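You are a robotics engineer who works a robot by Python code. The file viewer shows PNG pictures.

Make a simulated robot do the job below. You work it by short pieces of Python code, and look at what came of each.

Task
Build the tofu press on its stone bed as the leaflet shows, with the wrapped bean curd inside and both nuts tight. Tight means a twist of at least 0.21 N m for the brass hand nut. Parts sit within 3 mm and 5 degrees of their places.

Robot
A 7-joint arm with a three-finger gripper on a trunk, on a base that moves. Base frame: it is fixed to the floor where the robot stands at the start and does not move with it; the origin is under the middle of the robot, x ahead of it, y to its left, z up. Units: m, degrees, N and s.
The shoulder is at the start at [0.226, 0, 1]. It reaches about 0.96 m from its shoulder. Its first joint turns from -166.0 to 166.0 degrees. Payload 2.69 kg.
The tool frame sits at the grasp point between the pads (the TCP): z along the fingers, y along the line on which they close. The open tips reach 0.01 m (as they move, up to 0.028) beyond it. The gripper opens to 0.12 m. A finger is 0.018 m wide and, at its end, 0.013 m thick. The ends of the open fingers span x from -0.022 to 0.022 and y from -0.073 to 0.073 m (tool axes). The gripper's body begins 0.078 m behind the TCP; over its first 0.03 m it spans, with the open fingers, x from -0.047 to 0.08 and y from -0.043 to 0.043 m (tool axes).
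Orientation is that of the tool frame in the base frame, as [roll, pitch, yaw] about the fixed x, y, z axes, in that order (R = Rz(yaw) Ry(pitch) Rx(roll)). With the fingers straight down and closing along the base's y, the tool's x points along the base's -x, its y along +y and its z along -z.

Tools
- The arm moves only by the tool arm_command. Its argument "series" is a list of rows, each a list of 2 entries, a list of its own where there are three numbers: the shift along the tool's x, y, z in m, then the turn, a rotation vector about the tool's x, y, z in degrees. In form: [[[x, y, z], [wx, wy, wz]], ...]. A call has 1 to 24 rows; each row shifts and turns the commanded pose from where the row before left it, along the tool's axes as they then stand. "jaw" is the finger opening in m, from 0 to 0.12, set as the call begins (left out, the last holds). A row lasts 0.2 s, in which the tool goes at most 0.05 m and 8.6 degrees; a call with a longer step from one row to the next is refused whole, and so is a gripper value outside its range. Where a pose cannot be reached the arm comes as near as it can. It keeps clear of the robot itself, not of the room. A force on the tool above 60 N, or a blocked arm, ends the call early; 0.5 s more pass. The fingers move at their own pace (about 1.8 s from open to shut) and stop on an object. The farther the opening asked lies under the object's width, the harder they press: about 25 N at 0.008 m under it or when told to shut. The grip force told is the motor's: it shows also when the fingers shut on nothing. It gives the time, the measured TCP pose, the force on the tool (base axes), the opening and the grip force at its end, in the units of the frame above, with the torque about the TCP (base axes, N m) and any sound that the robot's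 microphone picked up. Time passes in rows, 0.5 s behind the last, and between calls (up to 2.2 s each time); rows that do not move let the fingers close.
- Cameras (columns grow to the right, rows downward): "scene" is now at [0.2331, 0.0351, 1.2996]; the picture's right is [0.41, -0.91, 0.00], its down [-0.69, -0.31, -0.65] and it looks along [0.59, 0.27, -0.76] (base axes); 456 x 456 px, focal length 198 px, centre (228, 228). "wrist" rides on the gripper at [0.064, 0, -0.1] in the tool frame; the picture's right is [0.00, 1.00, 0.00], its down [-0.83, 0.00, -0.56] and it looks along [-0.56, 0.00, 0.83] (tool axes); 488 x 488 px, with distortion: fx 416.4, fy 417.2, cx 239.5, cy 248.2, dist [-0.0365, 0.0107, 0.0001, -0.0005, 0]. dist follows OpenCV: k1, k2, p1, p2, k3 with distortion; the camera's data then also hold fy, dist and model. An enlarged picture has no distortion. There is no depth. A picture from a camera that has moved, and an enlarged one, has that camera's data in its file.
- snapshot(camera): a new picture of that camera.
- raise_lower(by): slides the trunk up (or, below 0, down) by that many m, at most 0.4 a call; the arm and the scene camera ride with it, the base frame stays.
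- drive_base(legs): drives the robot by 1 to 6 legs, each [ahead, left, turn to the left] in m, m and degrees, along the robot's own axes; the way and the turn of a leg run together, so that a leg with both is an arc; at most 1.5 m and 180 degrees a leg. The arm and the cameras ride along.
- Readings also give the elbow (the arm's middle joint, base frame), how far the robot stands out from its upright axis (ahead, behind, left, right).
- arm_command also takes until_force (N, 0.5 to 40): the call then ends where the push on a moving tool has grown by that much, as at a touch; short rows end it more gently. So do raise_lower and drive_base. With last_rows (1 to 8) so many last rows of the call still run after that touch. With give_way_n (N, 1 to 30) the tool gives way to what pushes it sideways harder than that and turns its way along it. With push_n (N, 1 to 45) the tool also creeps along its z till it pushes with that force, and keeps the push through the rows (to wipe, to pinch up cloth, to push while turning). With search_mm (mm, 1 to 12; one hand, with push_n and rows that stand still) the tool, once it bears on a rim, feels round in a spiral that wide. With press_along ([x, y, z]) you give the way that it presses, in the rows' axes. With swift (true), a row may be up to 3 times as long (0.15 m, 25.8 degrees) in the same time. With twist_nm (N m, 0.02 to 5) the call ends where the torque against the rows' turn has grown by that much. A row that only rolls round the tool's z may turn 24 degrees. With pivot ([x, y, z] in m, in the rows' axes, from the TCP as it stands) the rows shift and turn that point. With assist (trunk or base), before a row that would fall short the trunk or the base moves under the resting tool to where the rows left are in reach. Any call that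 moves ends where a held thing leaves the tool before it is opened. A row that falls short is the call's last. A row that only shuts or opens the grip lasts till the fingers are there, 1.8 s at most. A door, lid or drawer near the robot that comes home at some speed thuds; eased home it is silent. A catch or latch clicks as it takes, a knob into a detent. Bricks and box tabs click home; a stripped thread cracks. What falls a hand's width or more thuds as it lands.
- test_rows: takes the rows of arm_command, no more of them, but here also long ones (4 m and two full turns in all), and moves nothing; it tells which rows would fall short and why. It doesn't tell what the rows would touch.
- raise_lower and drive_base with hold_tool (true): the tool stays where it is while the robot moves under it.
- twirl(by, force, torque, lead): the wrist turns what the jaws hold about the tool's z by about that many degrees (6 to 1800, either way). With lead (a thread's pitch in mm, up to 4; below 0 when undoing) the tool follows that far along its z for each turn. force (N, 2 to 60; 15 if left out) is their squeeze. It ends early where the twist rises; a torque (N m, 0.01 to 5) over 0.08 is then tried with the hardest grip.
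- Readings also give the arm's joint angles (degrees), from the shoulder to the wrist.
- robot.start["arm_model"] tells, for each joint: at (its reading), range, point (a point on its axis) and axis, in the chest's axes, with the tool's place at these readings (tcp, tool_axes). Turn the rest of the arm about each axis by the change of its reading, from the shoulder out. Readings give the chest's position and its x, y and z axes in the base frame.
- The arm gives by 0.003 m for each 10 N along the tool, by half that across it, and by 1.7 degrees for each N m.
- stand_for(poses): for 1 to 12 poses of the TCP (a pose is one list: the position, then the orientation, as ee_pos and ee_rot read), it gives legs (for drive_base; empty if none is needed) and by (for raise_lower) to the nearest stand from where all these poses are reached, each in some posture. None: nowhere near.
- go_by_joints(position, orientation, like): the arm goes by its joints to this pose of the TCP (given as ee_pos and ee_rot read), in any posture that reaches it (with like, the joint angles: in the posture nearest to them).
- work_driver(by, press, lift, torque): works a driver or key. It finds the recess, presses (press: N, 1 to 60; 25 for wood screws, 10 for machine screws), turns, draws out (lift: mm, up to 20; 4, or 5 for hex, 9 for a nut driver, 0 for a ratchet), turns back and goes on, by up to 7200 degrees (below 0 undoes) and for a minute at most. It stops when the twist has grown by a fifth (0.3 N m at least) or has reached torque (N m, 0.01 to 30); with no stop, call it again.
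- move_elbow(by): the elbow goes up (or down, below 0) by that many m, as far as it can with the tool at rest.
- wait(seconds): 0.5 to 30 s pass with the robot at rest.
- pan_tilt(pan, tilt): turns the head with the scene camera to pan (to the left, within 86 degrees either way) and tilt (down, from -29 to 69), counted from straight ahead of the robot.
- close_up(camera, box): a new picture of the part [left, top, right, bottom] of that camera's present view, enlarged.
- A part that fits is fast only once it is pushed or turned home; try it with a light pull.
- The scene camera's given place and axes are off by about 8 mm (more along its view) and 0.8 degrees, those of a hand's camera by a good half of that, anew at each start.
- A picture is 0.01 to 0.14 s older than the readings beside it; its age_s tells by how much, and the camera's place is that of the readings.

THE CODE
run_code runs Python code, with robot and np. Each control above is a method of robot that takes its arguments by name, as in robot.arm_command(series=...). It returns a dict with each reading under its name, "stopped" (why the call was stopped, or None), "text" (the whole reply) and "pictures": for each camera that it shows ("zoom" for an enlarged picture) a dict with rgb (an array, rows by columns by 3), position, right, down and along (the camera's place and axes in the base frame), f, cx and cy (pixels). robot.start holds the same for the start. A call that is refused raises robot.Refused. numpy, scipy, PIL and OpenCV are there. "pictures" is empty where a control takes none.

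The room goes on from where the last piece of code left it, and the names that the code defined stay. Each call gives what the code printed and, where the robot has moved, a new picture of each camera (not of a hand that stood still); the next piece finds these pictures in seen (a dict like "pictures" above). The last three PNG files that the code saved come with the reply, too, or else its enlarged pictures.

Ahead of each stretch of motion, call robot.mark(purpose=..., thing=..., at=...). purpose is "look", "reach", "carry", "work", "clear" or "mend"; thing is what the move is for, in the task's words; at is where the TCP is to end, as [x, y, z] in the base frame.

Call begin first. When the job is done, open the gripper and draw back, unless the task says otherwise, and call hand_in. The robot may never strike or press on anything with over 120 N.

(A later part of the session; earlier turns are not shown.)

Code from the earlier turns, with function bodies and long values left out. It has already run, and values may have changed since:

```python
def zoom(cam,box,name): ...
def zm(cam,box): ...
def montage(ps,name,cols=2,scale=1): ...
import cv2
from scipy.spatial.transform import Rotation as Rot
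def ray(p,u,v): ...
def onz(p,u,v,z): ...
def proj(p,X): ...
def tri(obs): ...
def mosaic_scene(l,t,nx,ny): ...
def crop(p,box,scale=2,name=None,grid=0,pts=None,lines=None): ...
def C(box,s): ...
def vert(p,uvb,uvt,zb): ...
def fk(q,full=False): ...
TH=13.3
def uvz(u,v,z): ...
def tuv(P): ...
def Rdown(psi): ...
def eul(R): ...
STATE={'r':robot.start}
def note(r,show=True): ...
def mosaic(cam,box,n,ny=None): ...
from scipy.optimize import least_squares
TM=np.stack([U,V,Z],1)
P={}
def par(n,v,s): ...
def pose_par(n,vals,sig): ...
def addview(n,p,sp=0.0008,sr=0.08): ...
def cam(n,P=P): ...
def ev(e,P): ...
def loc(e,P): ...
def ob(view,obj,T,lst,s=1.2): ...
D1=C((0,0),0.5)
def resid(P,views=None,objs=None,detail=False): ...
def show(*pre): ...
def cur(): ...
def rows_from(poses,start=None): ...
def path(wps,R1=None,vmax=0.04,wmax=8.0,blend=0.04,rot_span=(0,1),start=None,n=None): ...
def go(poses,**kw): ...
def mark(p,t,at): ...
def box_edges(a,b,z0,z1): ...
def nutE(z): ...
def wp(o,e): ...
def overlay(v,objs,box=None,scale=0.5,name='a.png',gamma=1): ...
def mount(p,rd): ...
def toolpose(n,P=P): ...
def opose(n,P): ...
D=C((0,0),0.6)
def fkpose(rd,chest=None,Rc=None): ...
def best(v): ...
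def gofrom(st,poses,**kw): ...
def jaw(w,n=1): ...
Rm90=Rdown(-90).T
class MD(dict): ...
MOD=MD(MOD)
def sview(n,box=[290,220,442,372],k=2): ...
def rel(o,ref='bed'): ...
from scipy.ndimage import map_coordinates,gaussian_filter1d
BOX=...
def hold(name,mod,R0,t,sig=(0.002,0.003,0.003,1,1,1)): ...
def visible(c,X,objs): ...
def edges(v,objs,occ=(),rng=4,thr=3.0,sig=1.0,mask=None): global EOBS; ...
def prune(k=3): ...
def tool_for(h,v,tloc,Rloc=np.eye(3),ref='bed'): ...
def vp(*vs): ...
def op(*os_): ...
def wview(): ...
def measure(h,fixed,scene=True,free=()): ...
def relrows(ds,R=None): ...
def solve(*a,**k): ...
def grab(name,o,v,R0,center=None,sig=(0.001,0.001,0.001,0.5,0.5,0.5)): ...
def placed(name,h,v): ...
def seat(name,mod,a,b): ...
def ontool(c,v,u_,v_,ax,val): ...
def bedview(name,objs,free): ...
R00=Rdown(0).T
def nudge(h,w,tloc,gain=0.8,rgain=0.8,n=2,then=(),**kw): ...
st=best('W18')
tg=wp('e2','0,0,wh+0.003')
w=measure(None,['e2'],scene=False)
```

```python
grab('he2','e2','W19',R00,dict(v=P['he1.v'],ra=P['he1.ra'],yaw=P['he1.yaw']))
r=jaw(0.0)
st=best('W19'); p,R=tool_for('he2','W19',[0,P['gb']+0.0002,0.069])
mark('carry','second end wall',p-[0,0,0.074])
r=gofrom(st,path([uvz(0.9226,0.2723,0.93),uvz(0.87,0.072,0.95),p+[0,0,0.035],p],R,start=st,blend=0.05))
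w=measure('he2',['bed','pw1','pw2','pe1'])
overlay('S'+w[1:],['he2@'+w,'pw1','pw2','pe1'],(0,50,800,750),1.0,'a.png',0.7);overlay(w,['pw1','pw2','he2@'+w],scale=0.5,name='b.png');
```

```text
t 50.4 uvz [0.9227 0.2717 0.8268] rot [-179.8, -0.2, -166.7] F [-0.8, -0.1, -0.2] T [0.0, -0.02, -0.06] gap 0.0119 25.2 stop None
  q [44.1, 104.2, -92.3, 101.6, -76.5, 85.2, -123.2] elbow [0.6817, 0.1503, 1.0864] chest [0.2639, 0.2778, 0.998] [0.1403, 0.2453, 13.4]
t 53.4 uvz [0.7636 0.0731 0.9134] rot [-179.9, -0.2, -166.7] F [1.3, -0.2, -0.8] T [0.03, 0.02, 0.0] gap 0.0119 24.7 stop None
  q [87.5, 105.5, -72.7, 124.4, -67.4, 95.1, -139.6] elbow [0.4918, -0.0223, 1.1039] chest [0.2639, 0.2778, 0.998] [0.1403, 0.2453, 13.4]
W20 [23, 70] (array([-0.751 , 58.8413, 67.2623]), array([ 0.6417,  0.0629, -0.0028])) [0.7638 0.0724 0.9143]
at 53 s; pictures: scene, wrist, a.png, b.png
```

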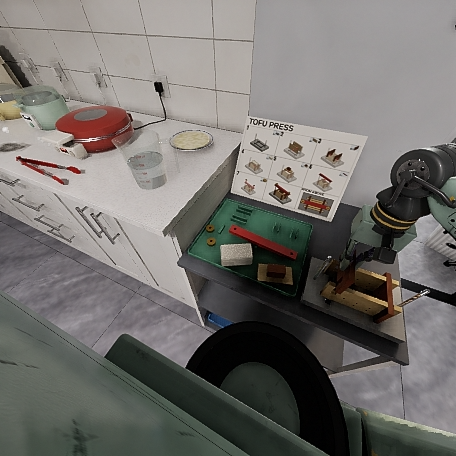

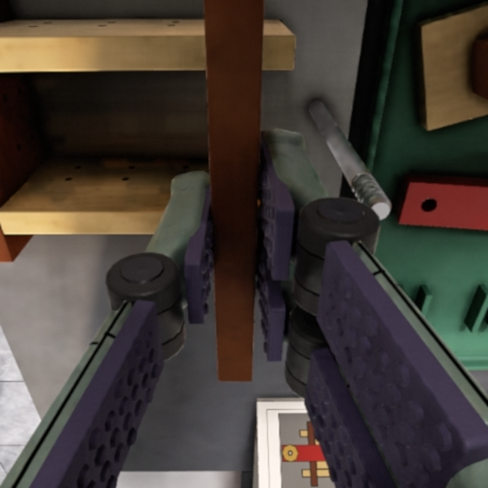

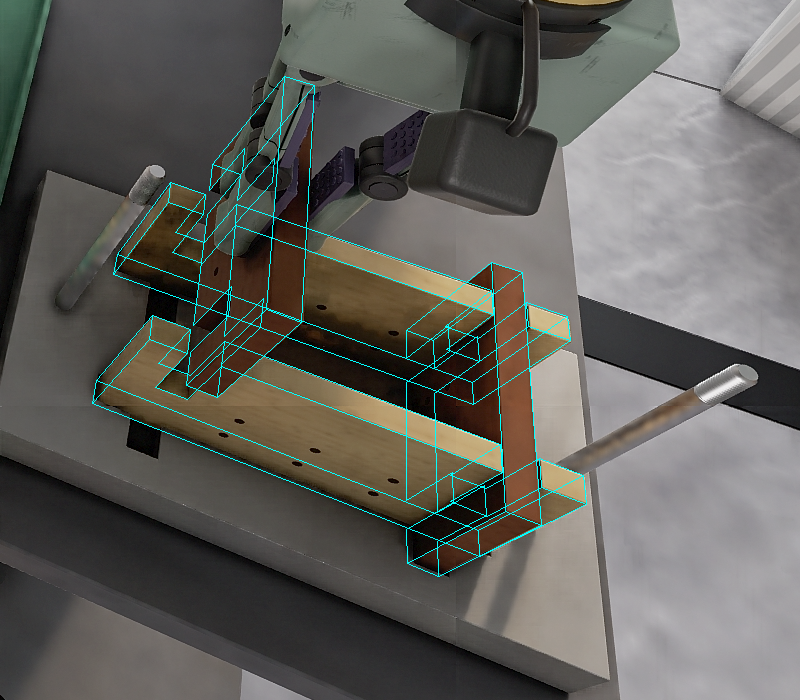

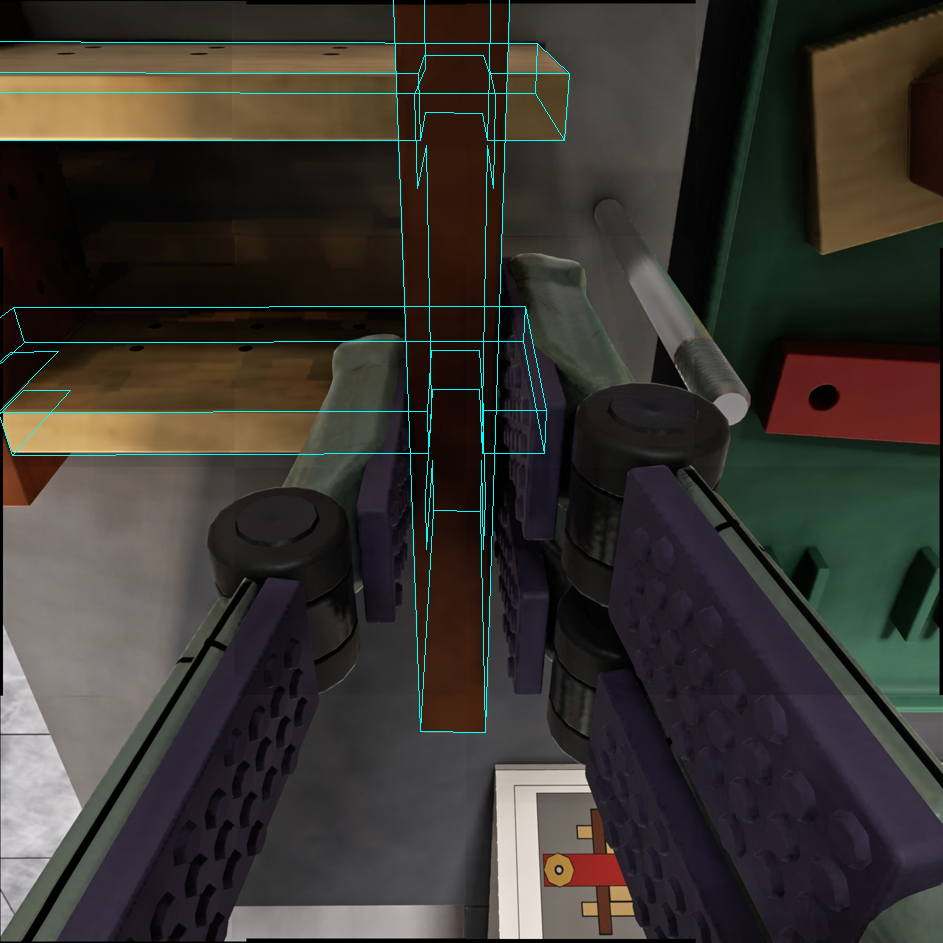

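```python
ob('W20','bed',D1,[('0,rb,rh',731,408)],2.5)
r=nudge('he2','W20',[0,58.2,65.5],gain=0.6,rgain=0.7,then=[2,3,5,5,5,5,5,4],until_force=4)
w=measure('he2',['bed','pw1','pw2','pe1'])
overlay('S'+w[1:],[],(0,150,450,600),1.2,'a.png',0.7);
```

```text
t 55.8 uvz [0.7644 0.0721 0.8785] rot [-179.4, 0.1, -166.7] F [-0.5, 0.6, -0.9] T [0.03, -0.02, 0.01] gap 0.0119 24.9 stop None
  q [87.3, 103.3, -76.9, 126.6, -72.1, 92.5, -138.6] elbow [0.4894, -0.0236, 1.0879] chest [0.264, 0.2778, 0.998] [0.1403, 0.2453, 13.4]
W21 [20, 60] (array([ 0.8908, 57.7992, 33.0297]), array([ 0.4526, -0.3798, -0.0164])) [0.7648 0.0715 0.8803]
at 56 s; pictures: scene, wrist, a.png
```

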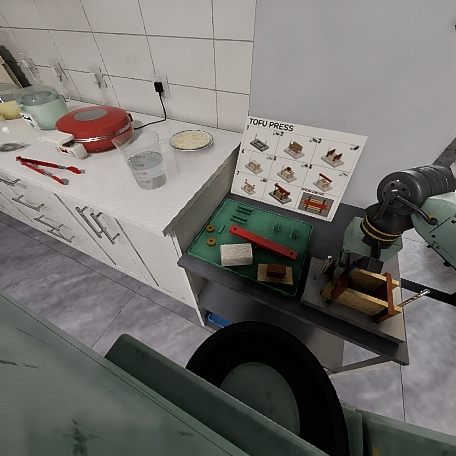

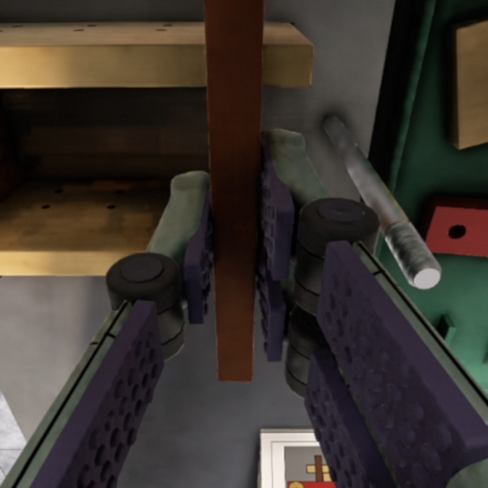

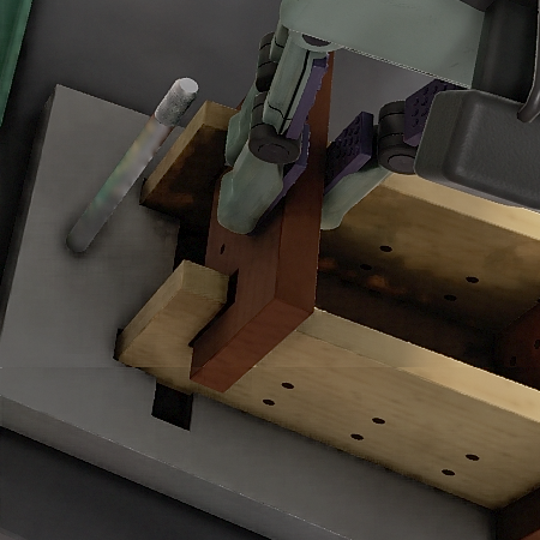

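```python
r=note(robot.arm_command(series=relrows([(-0.55,0.5,-1.5),(0,0,-2),(0,0,-2),(0,0,-3)]+[(0,0,-5)]*4+[(0,0,-4)]+[(0,0,-2)]*5),until_force=6))
w=measure('he2',['bed','pw1','pw2','pe1'])
overlay('S'+w[1:],[],(0,150,450,600),1.2,'a.png',0.7);
```

```text
t 59.3 uvz [0.7645 0.0736 0.8408] rot [-179.4, 0.1, -166.7] F [0.2, 1.3, 1.2] T [-0.03, 0.09, -0.03] gap 0.0119 24.8 stop stopped in row 14: the force on the tool changed by as much as was asked; the commanded pose now lies on the row's line, as far along as the tool got
  q [87.1, 100.8, -81.9, 128.6, -77.0, 89.8, -137.6] elbow [0.4959, -0.0287, 1.0728] chest [0.2638, 0.2778, 0.9979] [0.1403, 0.2453, 13.4]
W22 [15, 56] (array([-0.2321, 58.3437, -5.5916]), array([ 0.5681, -0.1846, -0.042 ])) [0.7635 0.0719 0.8418]
at 59 s; pictures: scene, wrist, a.png
```

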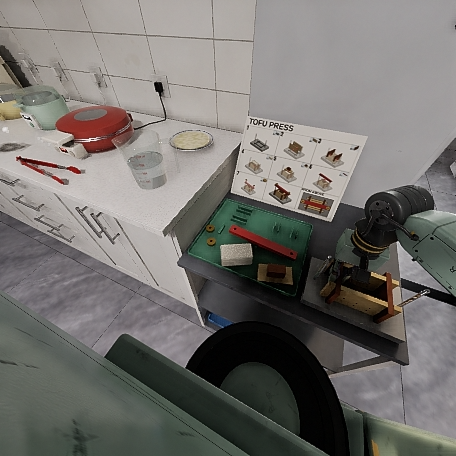

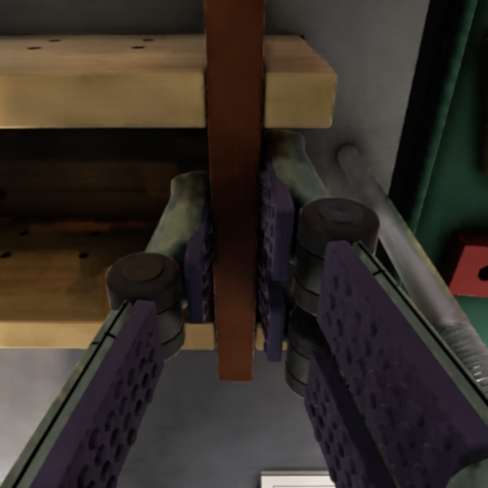

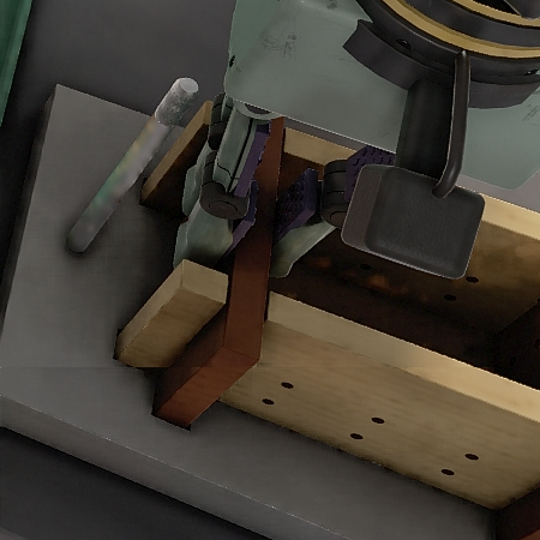

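```python
mark('clear','second end wall',uvz(0.7635,0.0719,0.945))
r=jaw(0.024)
seat('pe2','e1',0,'gb+0.0003')
st=best('W22')
r=gofrom(st,path([uvz(0.7635,0.0719,0.945)],Rdown(TH),start=st))
tg=wp('curd','0,0,ch+0.06')
mark('reach','wrapped bean curd',wp('curd','0,0,ch+0.016'))
st=STATE['cmd']
r=gofrom(st,path([tg+[0,0,0.075],tg],Rdown(TH-90+P['curd.yaw']),start=st,blend=0.06),jaw=0.08)
w=measure(None,['bar','lid'],scene=False)
overlay(w,['curd','lid','bar'],scale=0.6);overlay(w,[],scale=0.6,name='b.png');
```

```text
t 60.1 uvz [0.7645 0.0736 0.8408] rot [-179.4, 0.1, -166.7] F [-0.5, -0.2, -0.6] T [0.0, 0.0, 0.02] gap 0.0235 0.0 stop None
  q [87.1, 100.8, -81.9, 128.6, -77.0, 89.8, -137.6] elbow [0.4959, -0.0287, 1.0728] chest [0.2639, 0.2778, 0.998] [0.1403, 0.2453, 13.4]
t 61.3 uvz [0.7629 0.0743 0.9443] rot [-179.9, 0.1, -166.9] F [-0.4, 0.2, 0.1] T [-0.02, 0.02, -0.02] gap 0.0235 0.0 stop None
  q [87.0, 106.8, -68.8, 122.1, -64.5, 98.1, -139.7] elbow [0.4906, -0.0169, 1.1174] chest [0.2639, 0.2778, 0.998] [0.1403, 0.2453, 13.4]
t 64.0 uvz [0.7455 0.3569 0.8549] rot [-179.7, 0.1, 131.6] F [-0.5, -0.1, -0.6] T [0.0, -0.02, -0.01] gap 0.08 0.0 stop None
  q [43.0, 107.6, -82.2, 129.7, -71.3, 84.9, -31.2] elbow [0.6764, 0.1608, 1.1136] chest [0.2651, 0.2769, 0.9995] [0.1403, 0.2452, 13.4]
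W23 [23]  [0.7463 0.3566 0.8549]
at 64 s; pictures: scene, wrist, a.png, b.png
```

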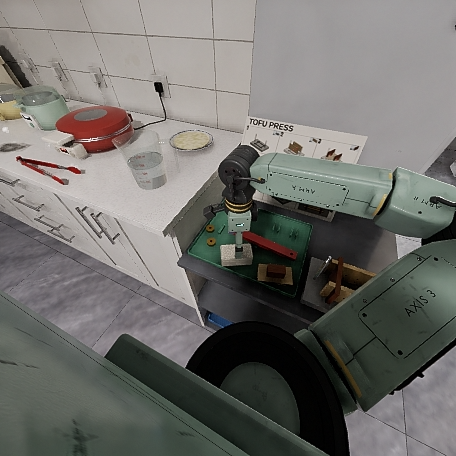

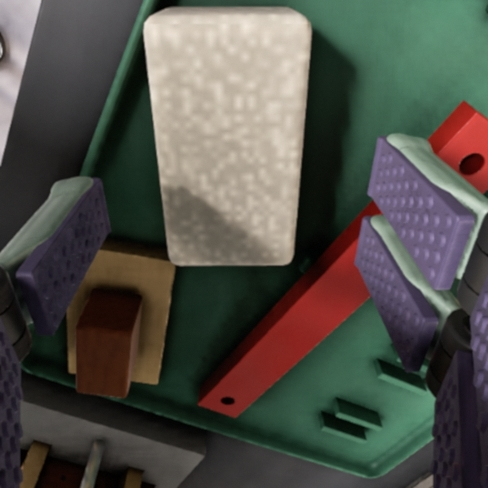

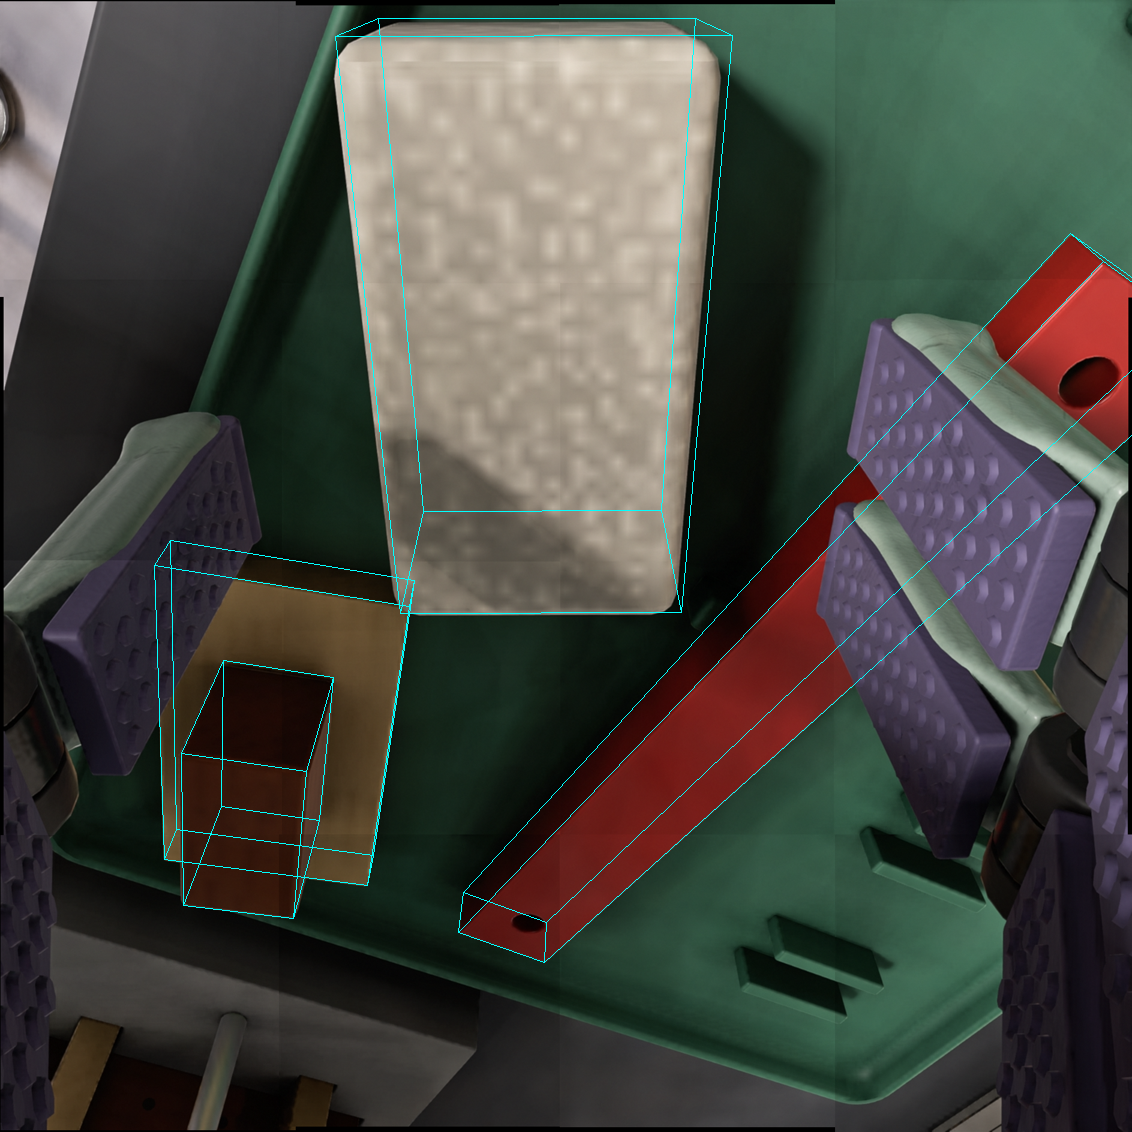

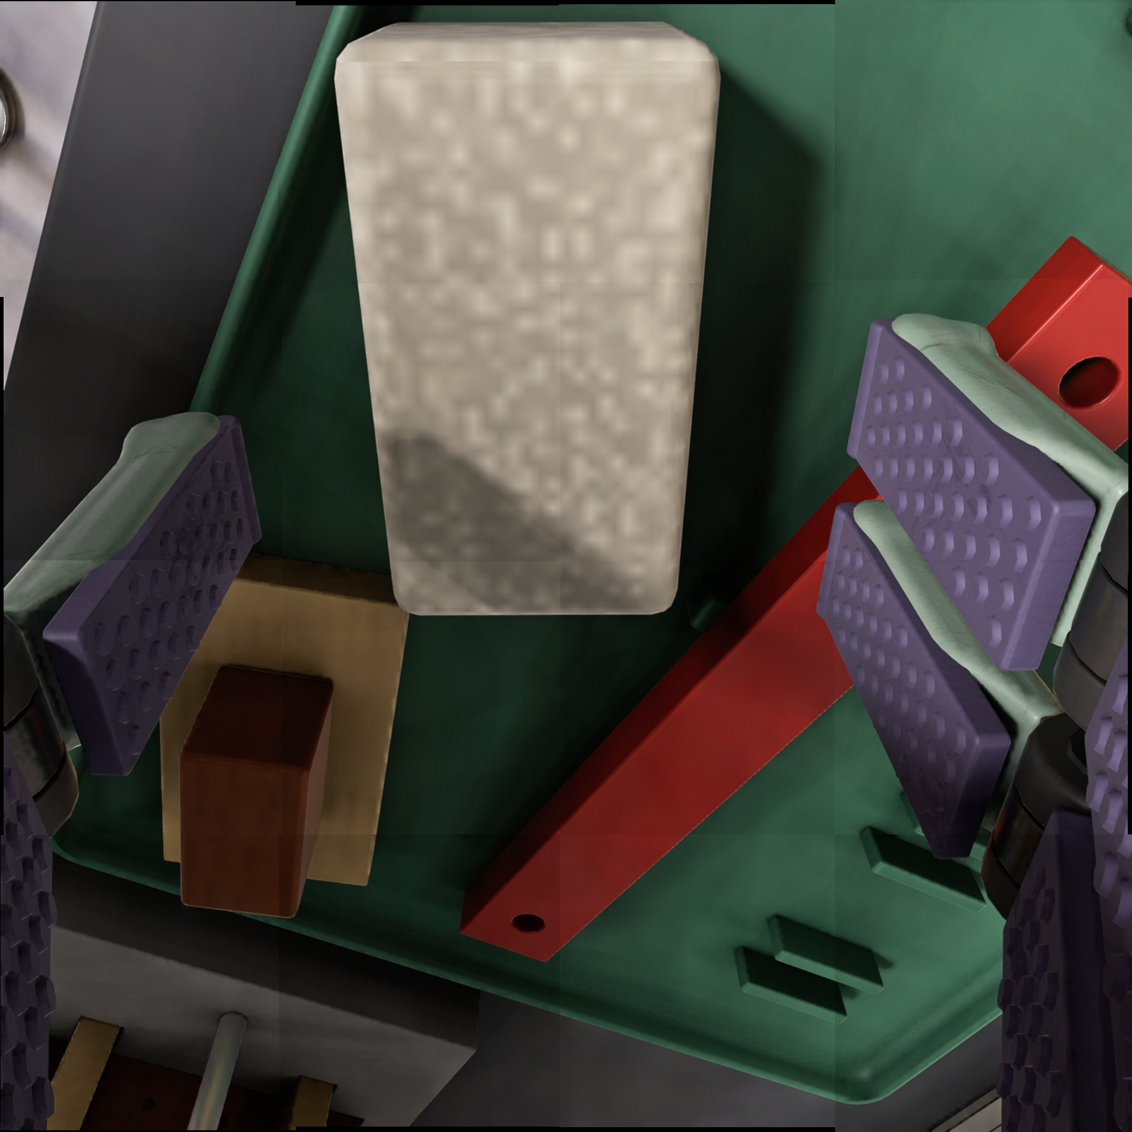

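```python
def sil(v,o,dims,rad,rng=8,z0=0):
    c=cam(v);R,t=opose(o,P);a,b,h=dims
    sp=np.random.RandomState(0).randn(600,3);sp/=np.linalg.norm(sp,axis=1)[:,None]
    X=np.concatenate([np.array([sa*(a-rad),sb*(b-rad),z])+rad*sp for sa in(-1,1) for sb in(-1,1) for z in(z0+rad,h-rad)])
    hull=cv2.convexHull(proj(c,X@R.T+t).astype(np.float32))[:,0].astype(float);cen=hull.mean(0);out=[]
    im=c['rgb'].astype(np.float32)
    for p,q in zip(hull,np.roll(hull,-1,0)):
        L=np.hypot(*(q-p))
        if L<15: continue
        d=(q-p)/L;n=np.array([-d[1],d[0]]);n*=np.sign(n@(p-cen))
        for s in np.linspace(0.1,0.9,7):
            off=np.arange(-rng-2,rng+2,0.5);G=p+s*(q-p)+off[:,None]*n
            if G.min()<8 or G[:,0].max()>im.shape[1]-8 or G[:,1].max()>im.shape[0]-8: continue
            g=np.linalg.norm(np.stack([gaussian_filter1d(map_coordinates(im[...,k],[G[:,1],G[:,0]],order=1),2,order=1) for k in range(3)]),axis=0)
            out.append(G[g.argmax()])
    return [ray(c,*q) for q in out]
def raybox(rays,R,t,lo,hi):
    O=np.array([R.T@(o-t) for o,d in rays]);Dd=np.array([R.T@d for o,d in rays]);a=np.zeros(len(O));b=np.full(len(O),1.5)
    f=lambda s:np.linalg.norm(np.maximum(0,np.maximum(lo-(O+s[:,None]*Dd),O+s[:,None]*Dd-hi)),axis=1)
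    for _ in range(60):
        m1=a+(b-a)/3;m2=b-(b-a)/3;k=f(m1)<f(m2);b=np.where(k,m2,b);a=np.where(k,a,m1)
    return f(a)
x=np.array([P['curd.u'],P['curd.v'],P['curd.yaw']/1000,0.028,0.05,0.042,0.005])
for rg in (14,6):
    rays=sum([sil(v,'curd',x[3:6],x[6],rg if v[0]=='W' else rg//2) for v in ('M0','M1','W23')],[])
    def f(x):
        R=TM@Rot.from_euler('z',x[2]*1000,degrees=True).as_matrix();t=uvz(x[0],x[1],P['tray']);a,b,h,r_=x[3:]
        return np.r_[(raybox(rays,R,t,np.array([-a+r_,-b+r_,r_]),np.array([a-r_,b-r_,h-r_]))-r_)*1000,(r_-0.005)*300]
    s=least_squares(f,x,loss='cauchy',f_scale=0.3,x_scale=1e-3,diff_step=1e-5);x=s.x
    P['curd.u'],P['curd.v'],P['curd.yaw']=x[0],x[1],x[2]*1000
    print(x,np.median(np.abs(s.fun)))
P['ca'],P['cb'],P['ch']=x[3:6];CR=x[6]
for q,xx in [((237,417),0.009),((262,535),-0.009),((870,321),0.022),((847,452),0.004),((817,610),-0.022)]: print(ontool(cam('W23'),'W23',*D(*q),1,0.04*(1 if q[0]>500 else -1)),ontool(cam('W23'),'W23',*D(*q),0,xx))
```

```text
[0.7436 0.356  0.0286 0.0274 0.049  0.0444 0.0049] 0.10918809109504435
[0.7434 0.3559 0.0285 0.0275 0.049  0.0448 0.0054] 0.06697435703661514
[ 0.0095 -0.04    0.0206] [ 0.009  -0.0404  0.0217]
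[-0.0087 -0.04    0.0215] [-0.009  -0.0402  0.022 ]
[0.0216 0.04   0.0222] [0.022  0.0396 0.0211]
[0.0041 0.04   0.0214] [0.004  0.0401 0.0216]
[-0.0216  0.04    0.0212] [-0.022   0.0402  0.0217]
at 64 s; pictures: none, as the robot has not moved
```

```python
st=best('W23'); tg=wp('curd','0,0,ch-0.011+0.025')
mark('reach','wrapped bean curd',tg)
r=gofrom(st,path([tg],Rdown(TH-90+P['curd.yaw']),start=st,vmax=0.02),jaw=0.068)
w=measure(None,['bar','lid'],scene=False)
Rt,t=toolpose(w);Ro,to=opose('curd',P);print(Ro.T@(t-to),eul(Ro.T@Rt))
overlay(w,['curd','lid','bar'],scale=0.4);
```

```text
t 64.9 uvz [0.7435 0.3582 0.8181] rot [179.8, 0.2, 132.0] F [-0.3, -0.3, 0.8] T [0.0, 0.0, -0.03] gap 0.0677 0.1 stop None
  q [42.3, 105.5, -87.4, 131.7, -76.9, 81.7, -29.8] elbow [0.6822, 0.1637, 1.0972] chest [0.2651, 0.2769, 0.9995] [0.1403, 0.2453, 13.4]
W24 [21]  [0.7438 0.3566 0.8172]
[0.0006 0.0004 0.0602] [179.6618   0.2859  90.2432]
at 65 s; pictures: scene, wrist, a.png
```

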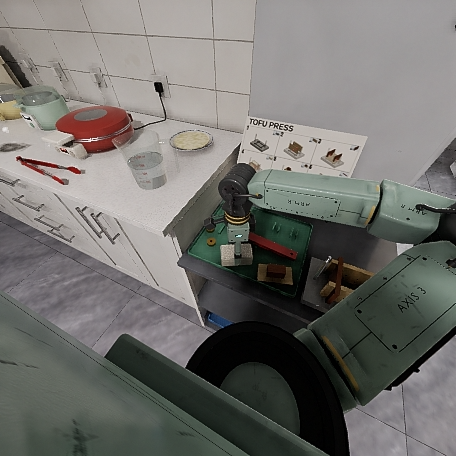

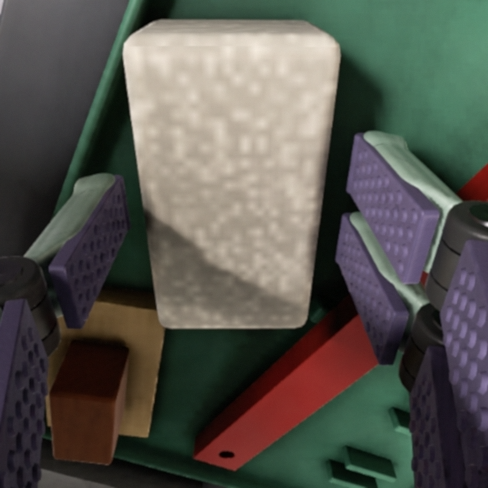

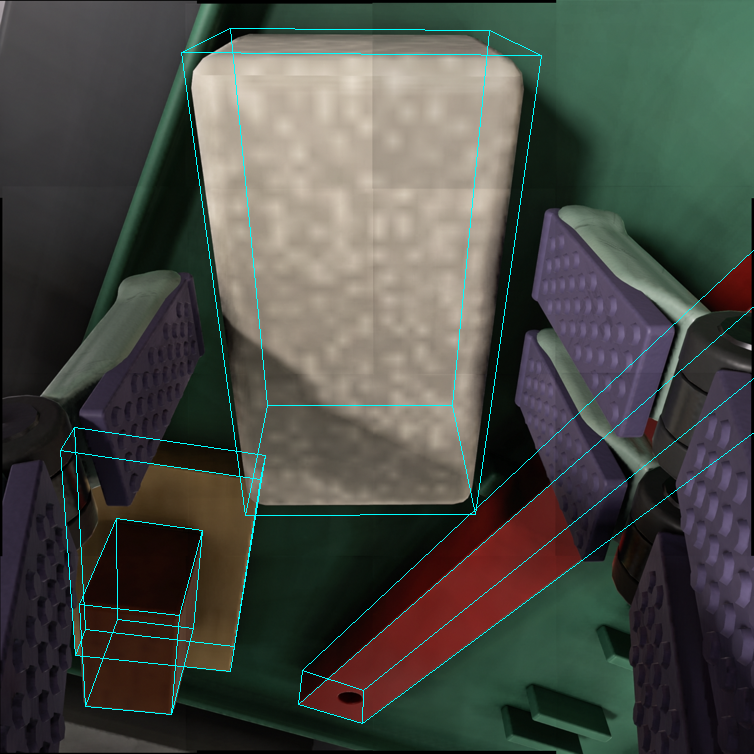

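```python
r=jaw(0.050)
```

```text
t 66.0 uvz [0.7435 0.3581 0.8182] rot [179.9, -0.2, 132.1] F [-0.1, -0.3, 0.4] T [-0.01, 0.0, 0.0] gap 0.0548 14.6 stop None
  q [42.5, 105.3, -87.3, 131.7, -76.8, 81.6, -30.1] elbow [0.6802, 0.1623, 1.0988] chest [0.2651, 0.2769, 0.9995] [0.1403, 0.2453, 13.4]
at 66 s; pictures: scene, wrist
```

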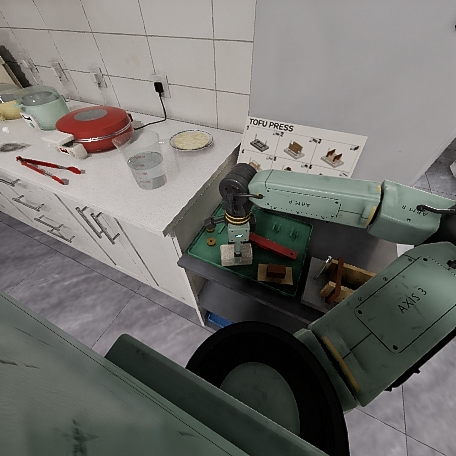

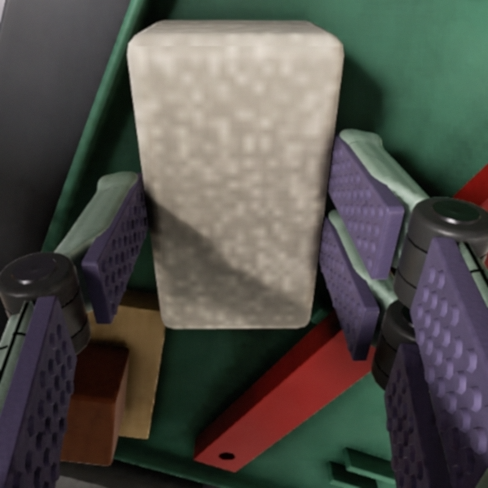

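```python
grab('hc','curd','W24',Rm90,dict(u=0,yaw=0))
st=best('W24'); p,R=tool_for('hc','W24',[0,0.0004,0.070])
mark('carry','wrapped bean curd',p-[0,0,0.04])
r=gofrom(st,path([uvz(0.7438,0.3566,0.90),uvz(0.76,0.21,0.98),uvz(0.764,0.014,0.98),p],R,start=st,blend=0.04,vmax=0.035,rot_span=(0.15,0.8)))
w=measure(None,['bed','pw1','pw2','pe1','pe2'])
def fitcurd(o,views,pre):
    ks=op(pre);x0=np.array([P[k] for k in ks]);sc=np.array([1e-3]*3+[1]*3)
    for rg in (14,6):
        rays=sum([sil(v,o,(P['ca'],P['cb'],P['ch']),CR,rg if v[0]=='W' else rg//2) for v in views],[])
        def f(x):
            Q=dict(P);Q.update(zip(ks,x0+x*sc));R,t=opose(o,Q);a,b,h=P['ca'],P['cb'],P['ch']
            return np.r_[(raybox(rays,R,t,np.array([-a+CR,-b+CR,CR]),np.array([a-CR,b-CR,h-CR]))-CR)*1000,x*0.1]
        s=least_squares(f,np.zeros(6)+1e-3,loss='cauchy',f_scale=0.3,jac='3-point');P.update(zip(ks,x0+s.x*sc))
    print(s.x,np.median(np.abs(s.fun)),rel(o))
fitcurd('hc@'+w,[w,'S'+w[1:]],'hc')
overlay('S'+w[1:],['hc@'+w,'pw2','pe2','pe1'],(0,50,800,750),1.0,'a.png',0.7);overlay(w,['pw1','pw2','pe1','pe2','hc@'+w],scale=0.5,name='b.png');
```

```text
t 69.8 uvz [0.7637 0.014  0.9048] rot [179.9, 0.1, 103.2] F [-0.2, 0.5, -2.3] T [-0.05, 0.01, 0.01] gap 0.0548 14.5 stop None
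  q [92.6, 103.1, -74.5, 120.7, -70.9, 96.1, -58.8] elbow [0.4598, -0.0367, 1.0928] chest [0.2652, 0.2769, 0.9992] [0.1403, 0.2453, 13.4]
W25 [13, 49]  [0.7637 0.0133 0.9056]
[-0.7298 -0.8416 -0.9823 -0.4854  0.4483 -0.1484] 0.07475244939053864 (array([-0.9013, -1.479 , 68.2304]), array([-0.3181,  0.6782, -0.2134]))
at 70 s; pictures: scene, wrist, a.png, b.png
```

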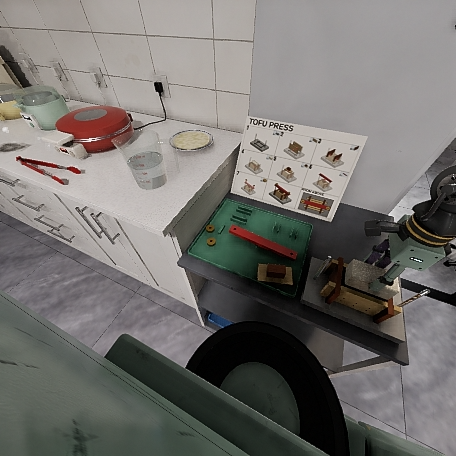

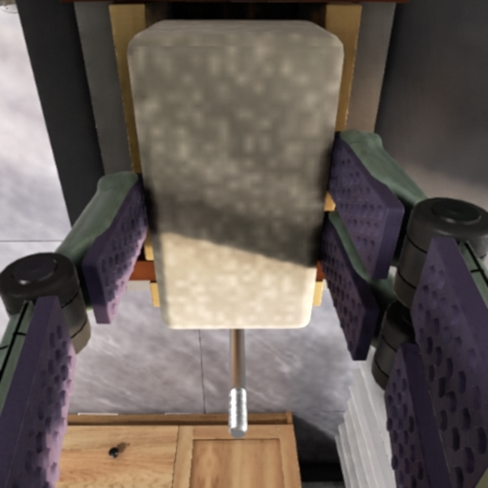

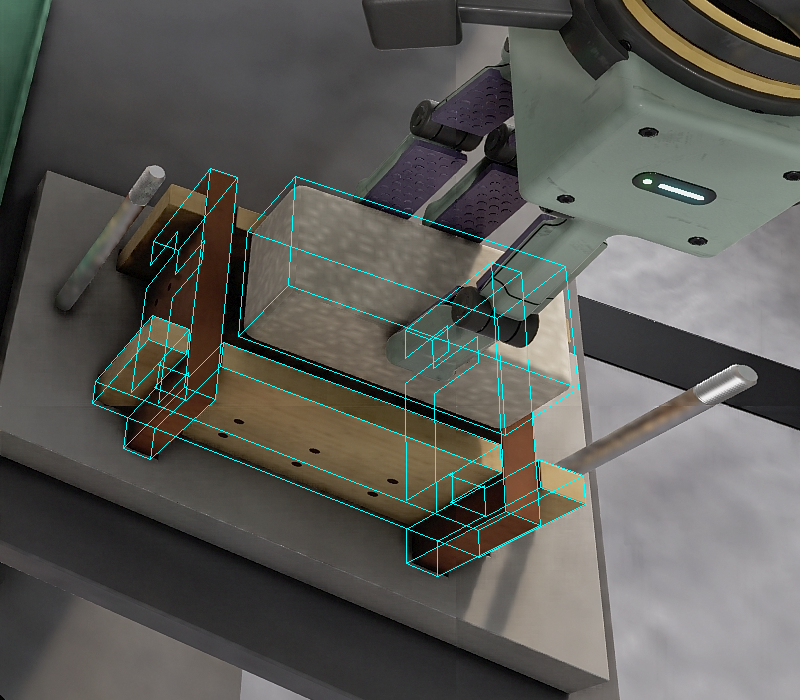

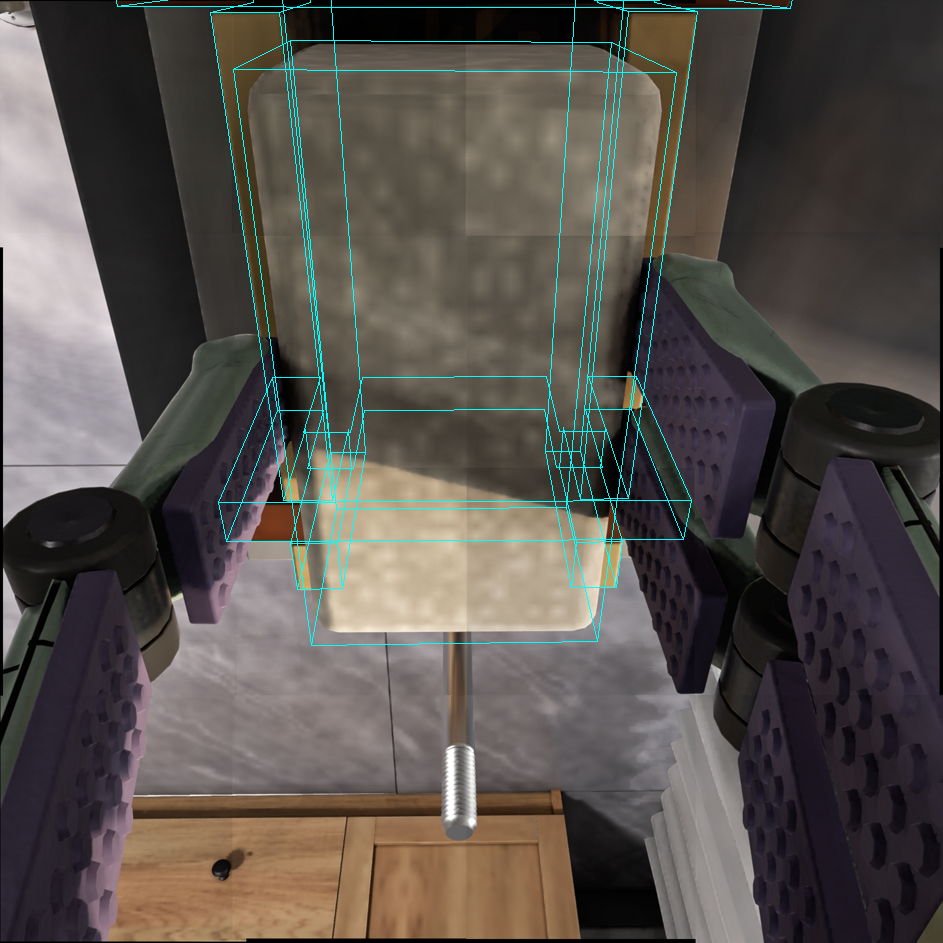

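```python
r=note(robot.arm_command(series=relrows([(0.5,1.3,-2),(0,0,-3),(0,0,-4)]+[(0,0,-5)]*5+[(0,0,-3),(0,0,-2)]),until_force=3))
w=measure(None,['bed','pw1','pw2','pe1','pe2']);print(rel('hc@'+w))
overlay('S'+w[1:],[],(100,200,700,700),1.2,'a.png',0.7);
```

```text
t 72.1 uvz [0.7636 0.0154 0.8662] rot [179.9, 0.1, 103.2] F [-1.1, -0.2, -0.6] T [0.03, 0.12, -0.03] gap 0.0548 15.1 stop None
  q [92.6, 100.6, -79.0, 122.9, -75.3, 93.3, -58.0] elbow [0.462, -0.0411, 1.0711] chest [0.2651, 0.277, 0.9993] [0.1403, 0.2453, 13.4]
W26 [27, 53]  [0.7643 0.0143 0.8672]
(array([-0.3512, -0.3914, 29.8402]), array([-0.2629,  0.7091, -0.3101]))
at 72 s; pictures: scene, wrist, a.png
```

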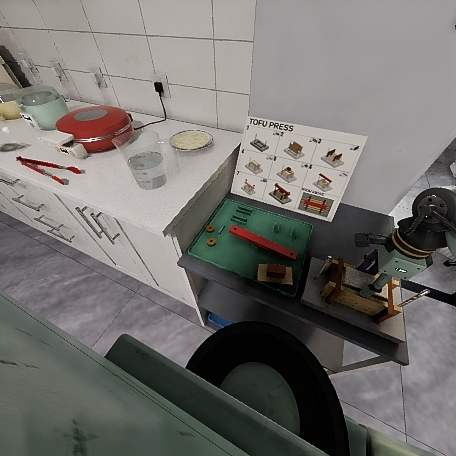

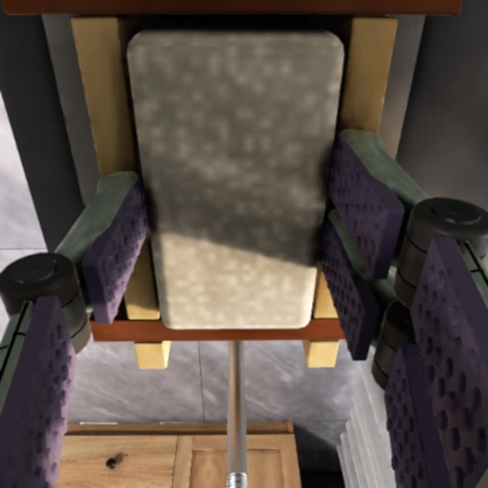

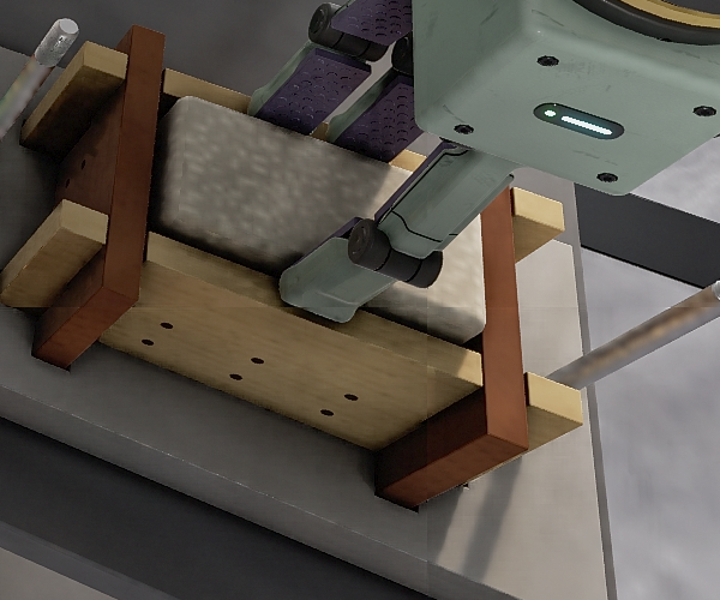

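```python
mark('clear','wrapped bean curd',uvz(0.7643,0.0143,0.945))
r=jaw(0.062);print(r['text'][-200:])
w=measure(None,['bed','pw1','pw2','pe1','pe2'])
pose_par('pc',list(tuv(wp('bed','0,0,0')))+[0,0,0],[0.002]*3+[1]*3);MOD['pc']=MOD['curd'];BOX['pc']=BOX['curd']
overlay('S'+w[1:],['pc'],(100,200,700,700),1.2,'a.png',0.7);overlay(w,['pc'],scale=0.5,name='b.png',gamma=0.7);
```

```text
t 72.9 uvz [0.7629 0.0154 0.8654] rot [-180.0, 0.0, 103.2] F [0.3, 0.0, 1.0] T [-0.01, 0.05, 0.01] gap 0.0613 0.4 stop None
  q [92.5, 100.5, -79.1, 122.8, -75.3, 93.3, -58.0] elbow [0.4629, -0.0405, 1.0716] chest [0.2651, 0.2769, 0.9992] [0.1403, 0.2452, 13.4]
 13.4]
stands out: [0.62, 0.306, 0.306, 0.426]
chest position: [0.2651, 0.2769, 0.9992]
chest axes: [[0.9729, 0.2314, 0.0001], [-0.2314, 0.9729, 0.0], [-0.0001, 0.0, 1.0]]
head pan, tilt: [24.5, 49.3]
W27 [25, 55]  [0.764  0.0136 0.8658]
at 73 s; pictures: scene, wrist, a.png, b.png
```

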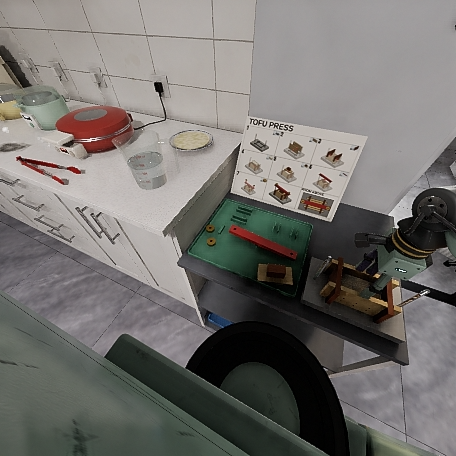

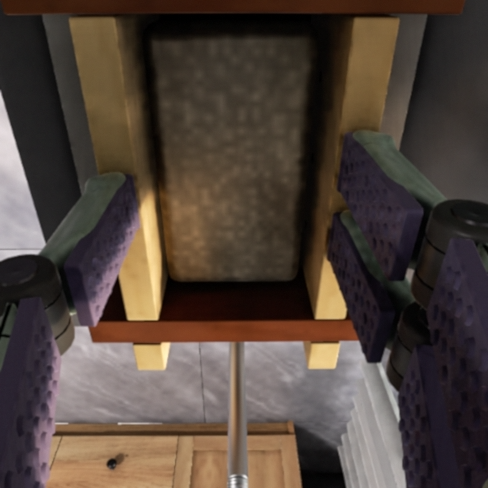

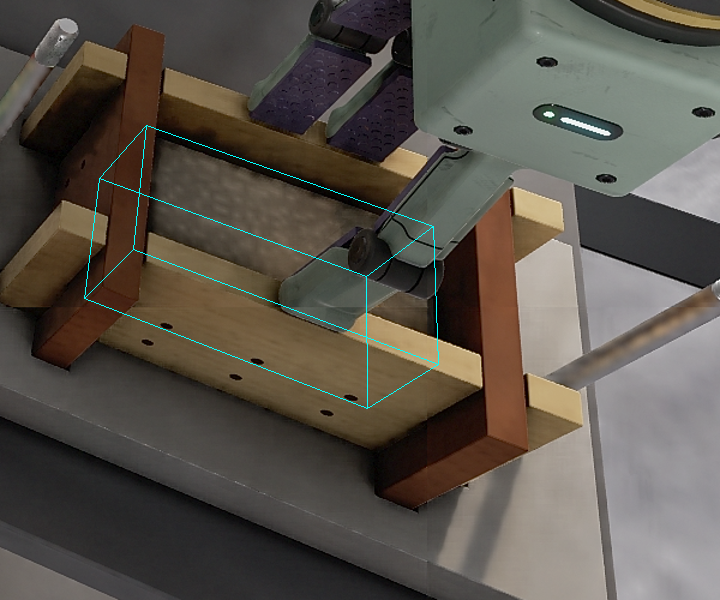

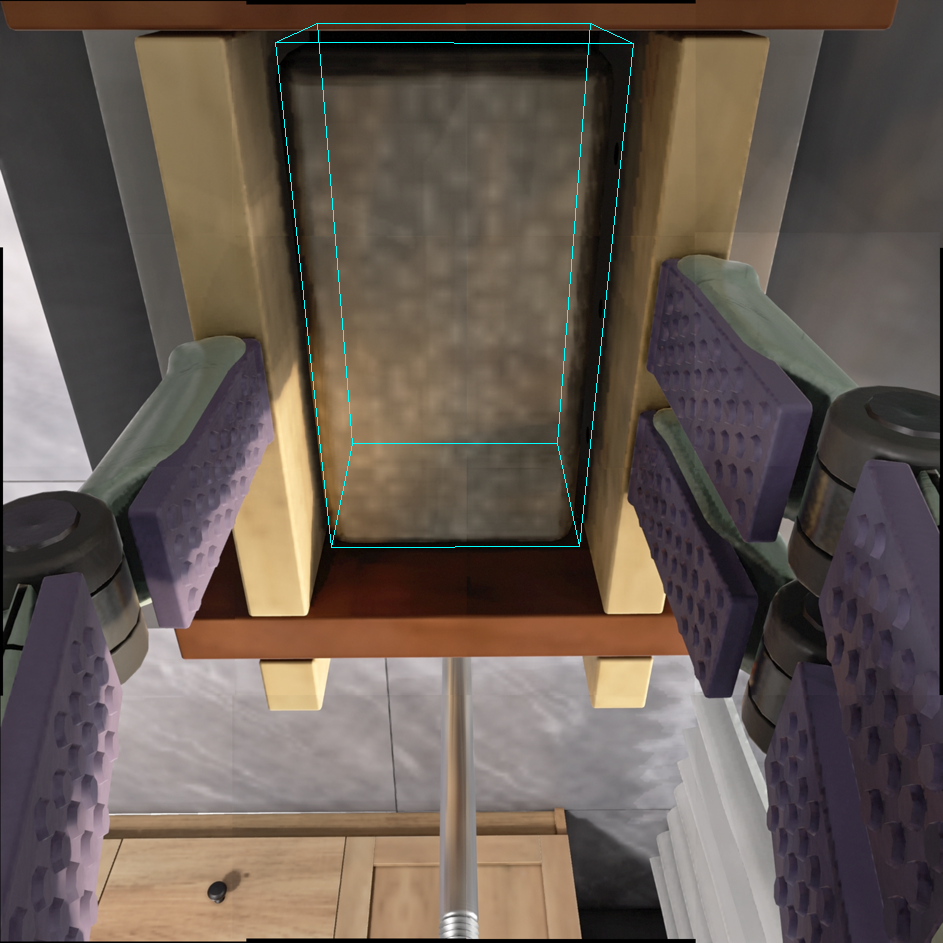

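```python
solve(op('lid','bar')+['la','lb','lh','ka','kb','kh']+vp('W23','W24'),['M0','M1','W1','W2','W3','W23','W24'],['lid','bar']);show('','lid','bar')
st=best('W27'); tg=wp('lid','0,0,0.050')
mark('reach','lid with its block',tg)
r=gofrom(st,path([uvz(0.764,0.0136,0.95),uvz(*tuv(tg)[:2],0.945),tg],Rdown(TH-90+P['lid.yaw']),start=st,blend=0.05))
w=measure(None,['lid','pw1','pw2','pe2','bed'],scene=False)
Rt,t=toolpose(w);Ro,to=opose('lid',P);print(Ro.T@(t-to),eul(Ro.T@Rt))
overlay(w,['lid','pe2'],scale=0.5);
```

```text
tray=0.7571(0.0017) ga=0.0360(0.0001) gb=0.0580(0.0001) gw=0.0066(0.0000) gl=0.0810(0.0001) gs=0.0590(0.0001) ba=0.0749(0.0001) bb=0.1218(0.0002) bh=0.0241(0.0002) rb=0.1020(0.0002) rh=0.1194(0.0004) wl=0.0799(0.0001) wh=0.0690(0.0002) wt=0.0060(0.0000) sw=0.0067(0.0000) sd=0.0340(0.0002) el=0.0579(0.0001) ca=0.0275(0.0008) cb=0.0490(0.0005) ch=0.0448(0.0017) la=0.0287(0.0001) lb=0.0508(0.0001) lh=0.0112(0.0001) ka=0.0136(0.0001) kb=0.0257(0.0001) kh=0.0428(0.0001) ra=0.0149(0.0001) rl=0.1179(0.0002) rt=0.0138(0.0002) nh=0.0160(0.0019) nr=0.0160(0.0200) tip36=0.0264(0.0016) g36=0.0179(0.0002) fw=0.0089(0.0002) fo=0.0127(0.0002) ed=0.0350(0.0002)
lid u=0.7369(0.0001) v=0.2248(0.0001) z=-0.0000(0.0000) ra=-0.0013(0.0100) rb=0.0015(0.0100) yaw=16.8566(0.0790)
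bar u=0.8286(0.0001) v=0.2987(0.0001) z=0.0107(0.0001) ra=5.3450(0.0344) rb=0.2220(0.2089) yaw=-1.4755(0.0297)
t 75.8 uvz [0.7358 0.2263 0.8068] rot [-179.8, 0.1, 120.3] F [0.0, -0.1, 1.1] T [0.01, -0.01, 0.05] gap 0.0613 0.0 stop None
  q [67.2, 103.2, -86.4, 138.8, -78.5, 82.6, -35.7] elbow [0.5974, 0.0386, 1.0829] chest [0.2632, 0.2757, 0.9994] [0.1403, 0.2453, 13.4]
W28 [32]  [0.7364 0.2262 0.8078]
[-0.      0.0015  0.0507] [-179.7938    0.1608   90.1764]
at 76 s; pictures: scene, wrist, a.png
```

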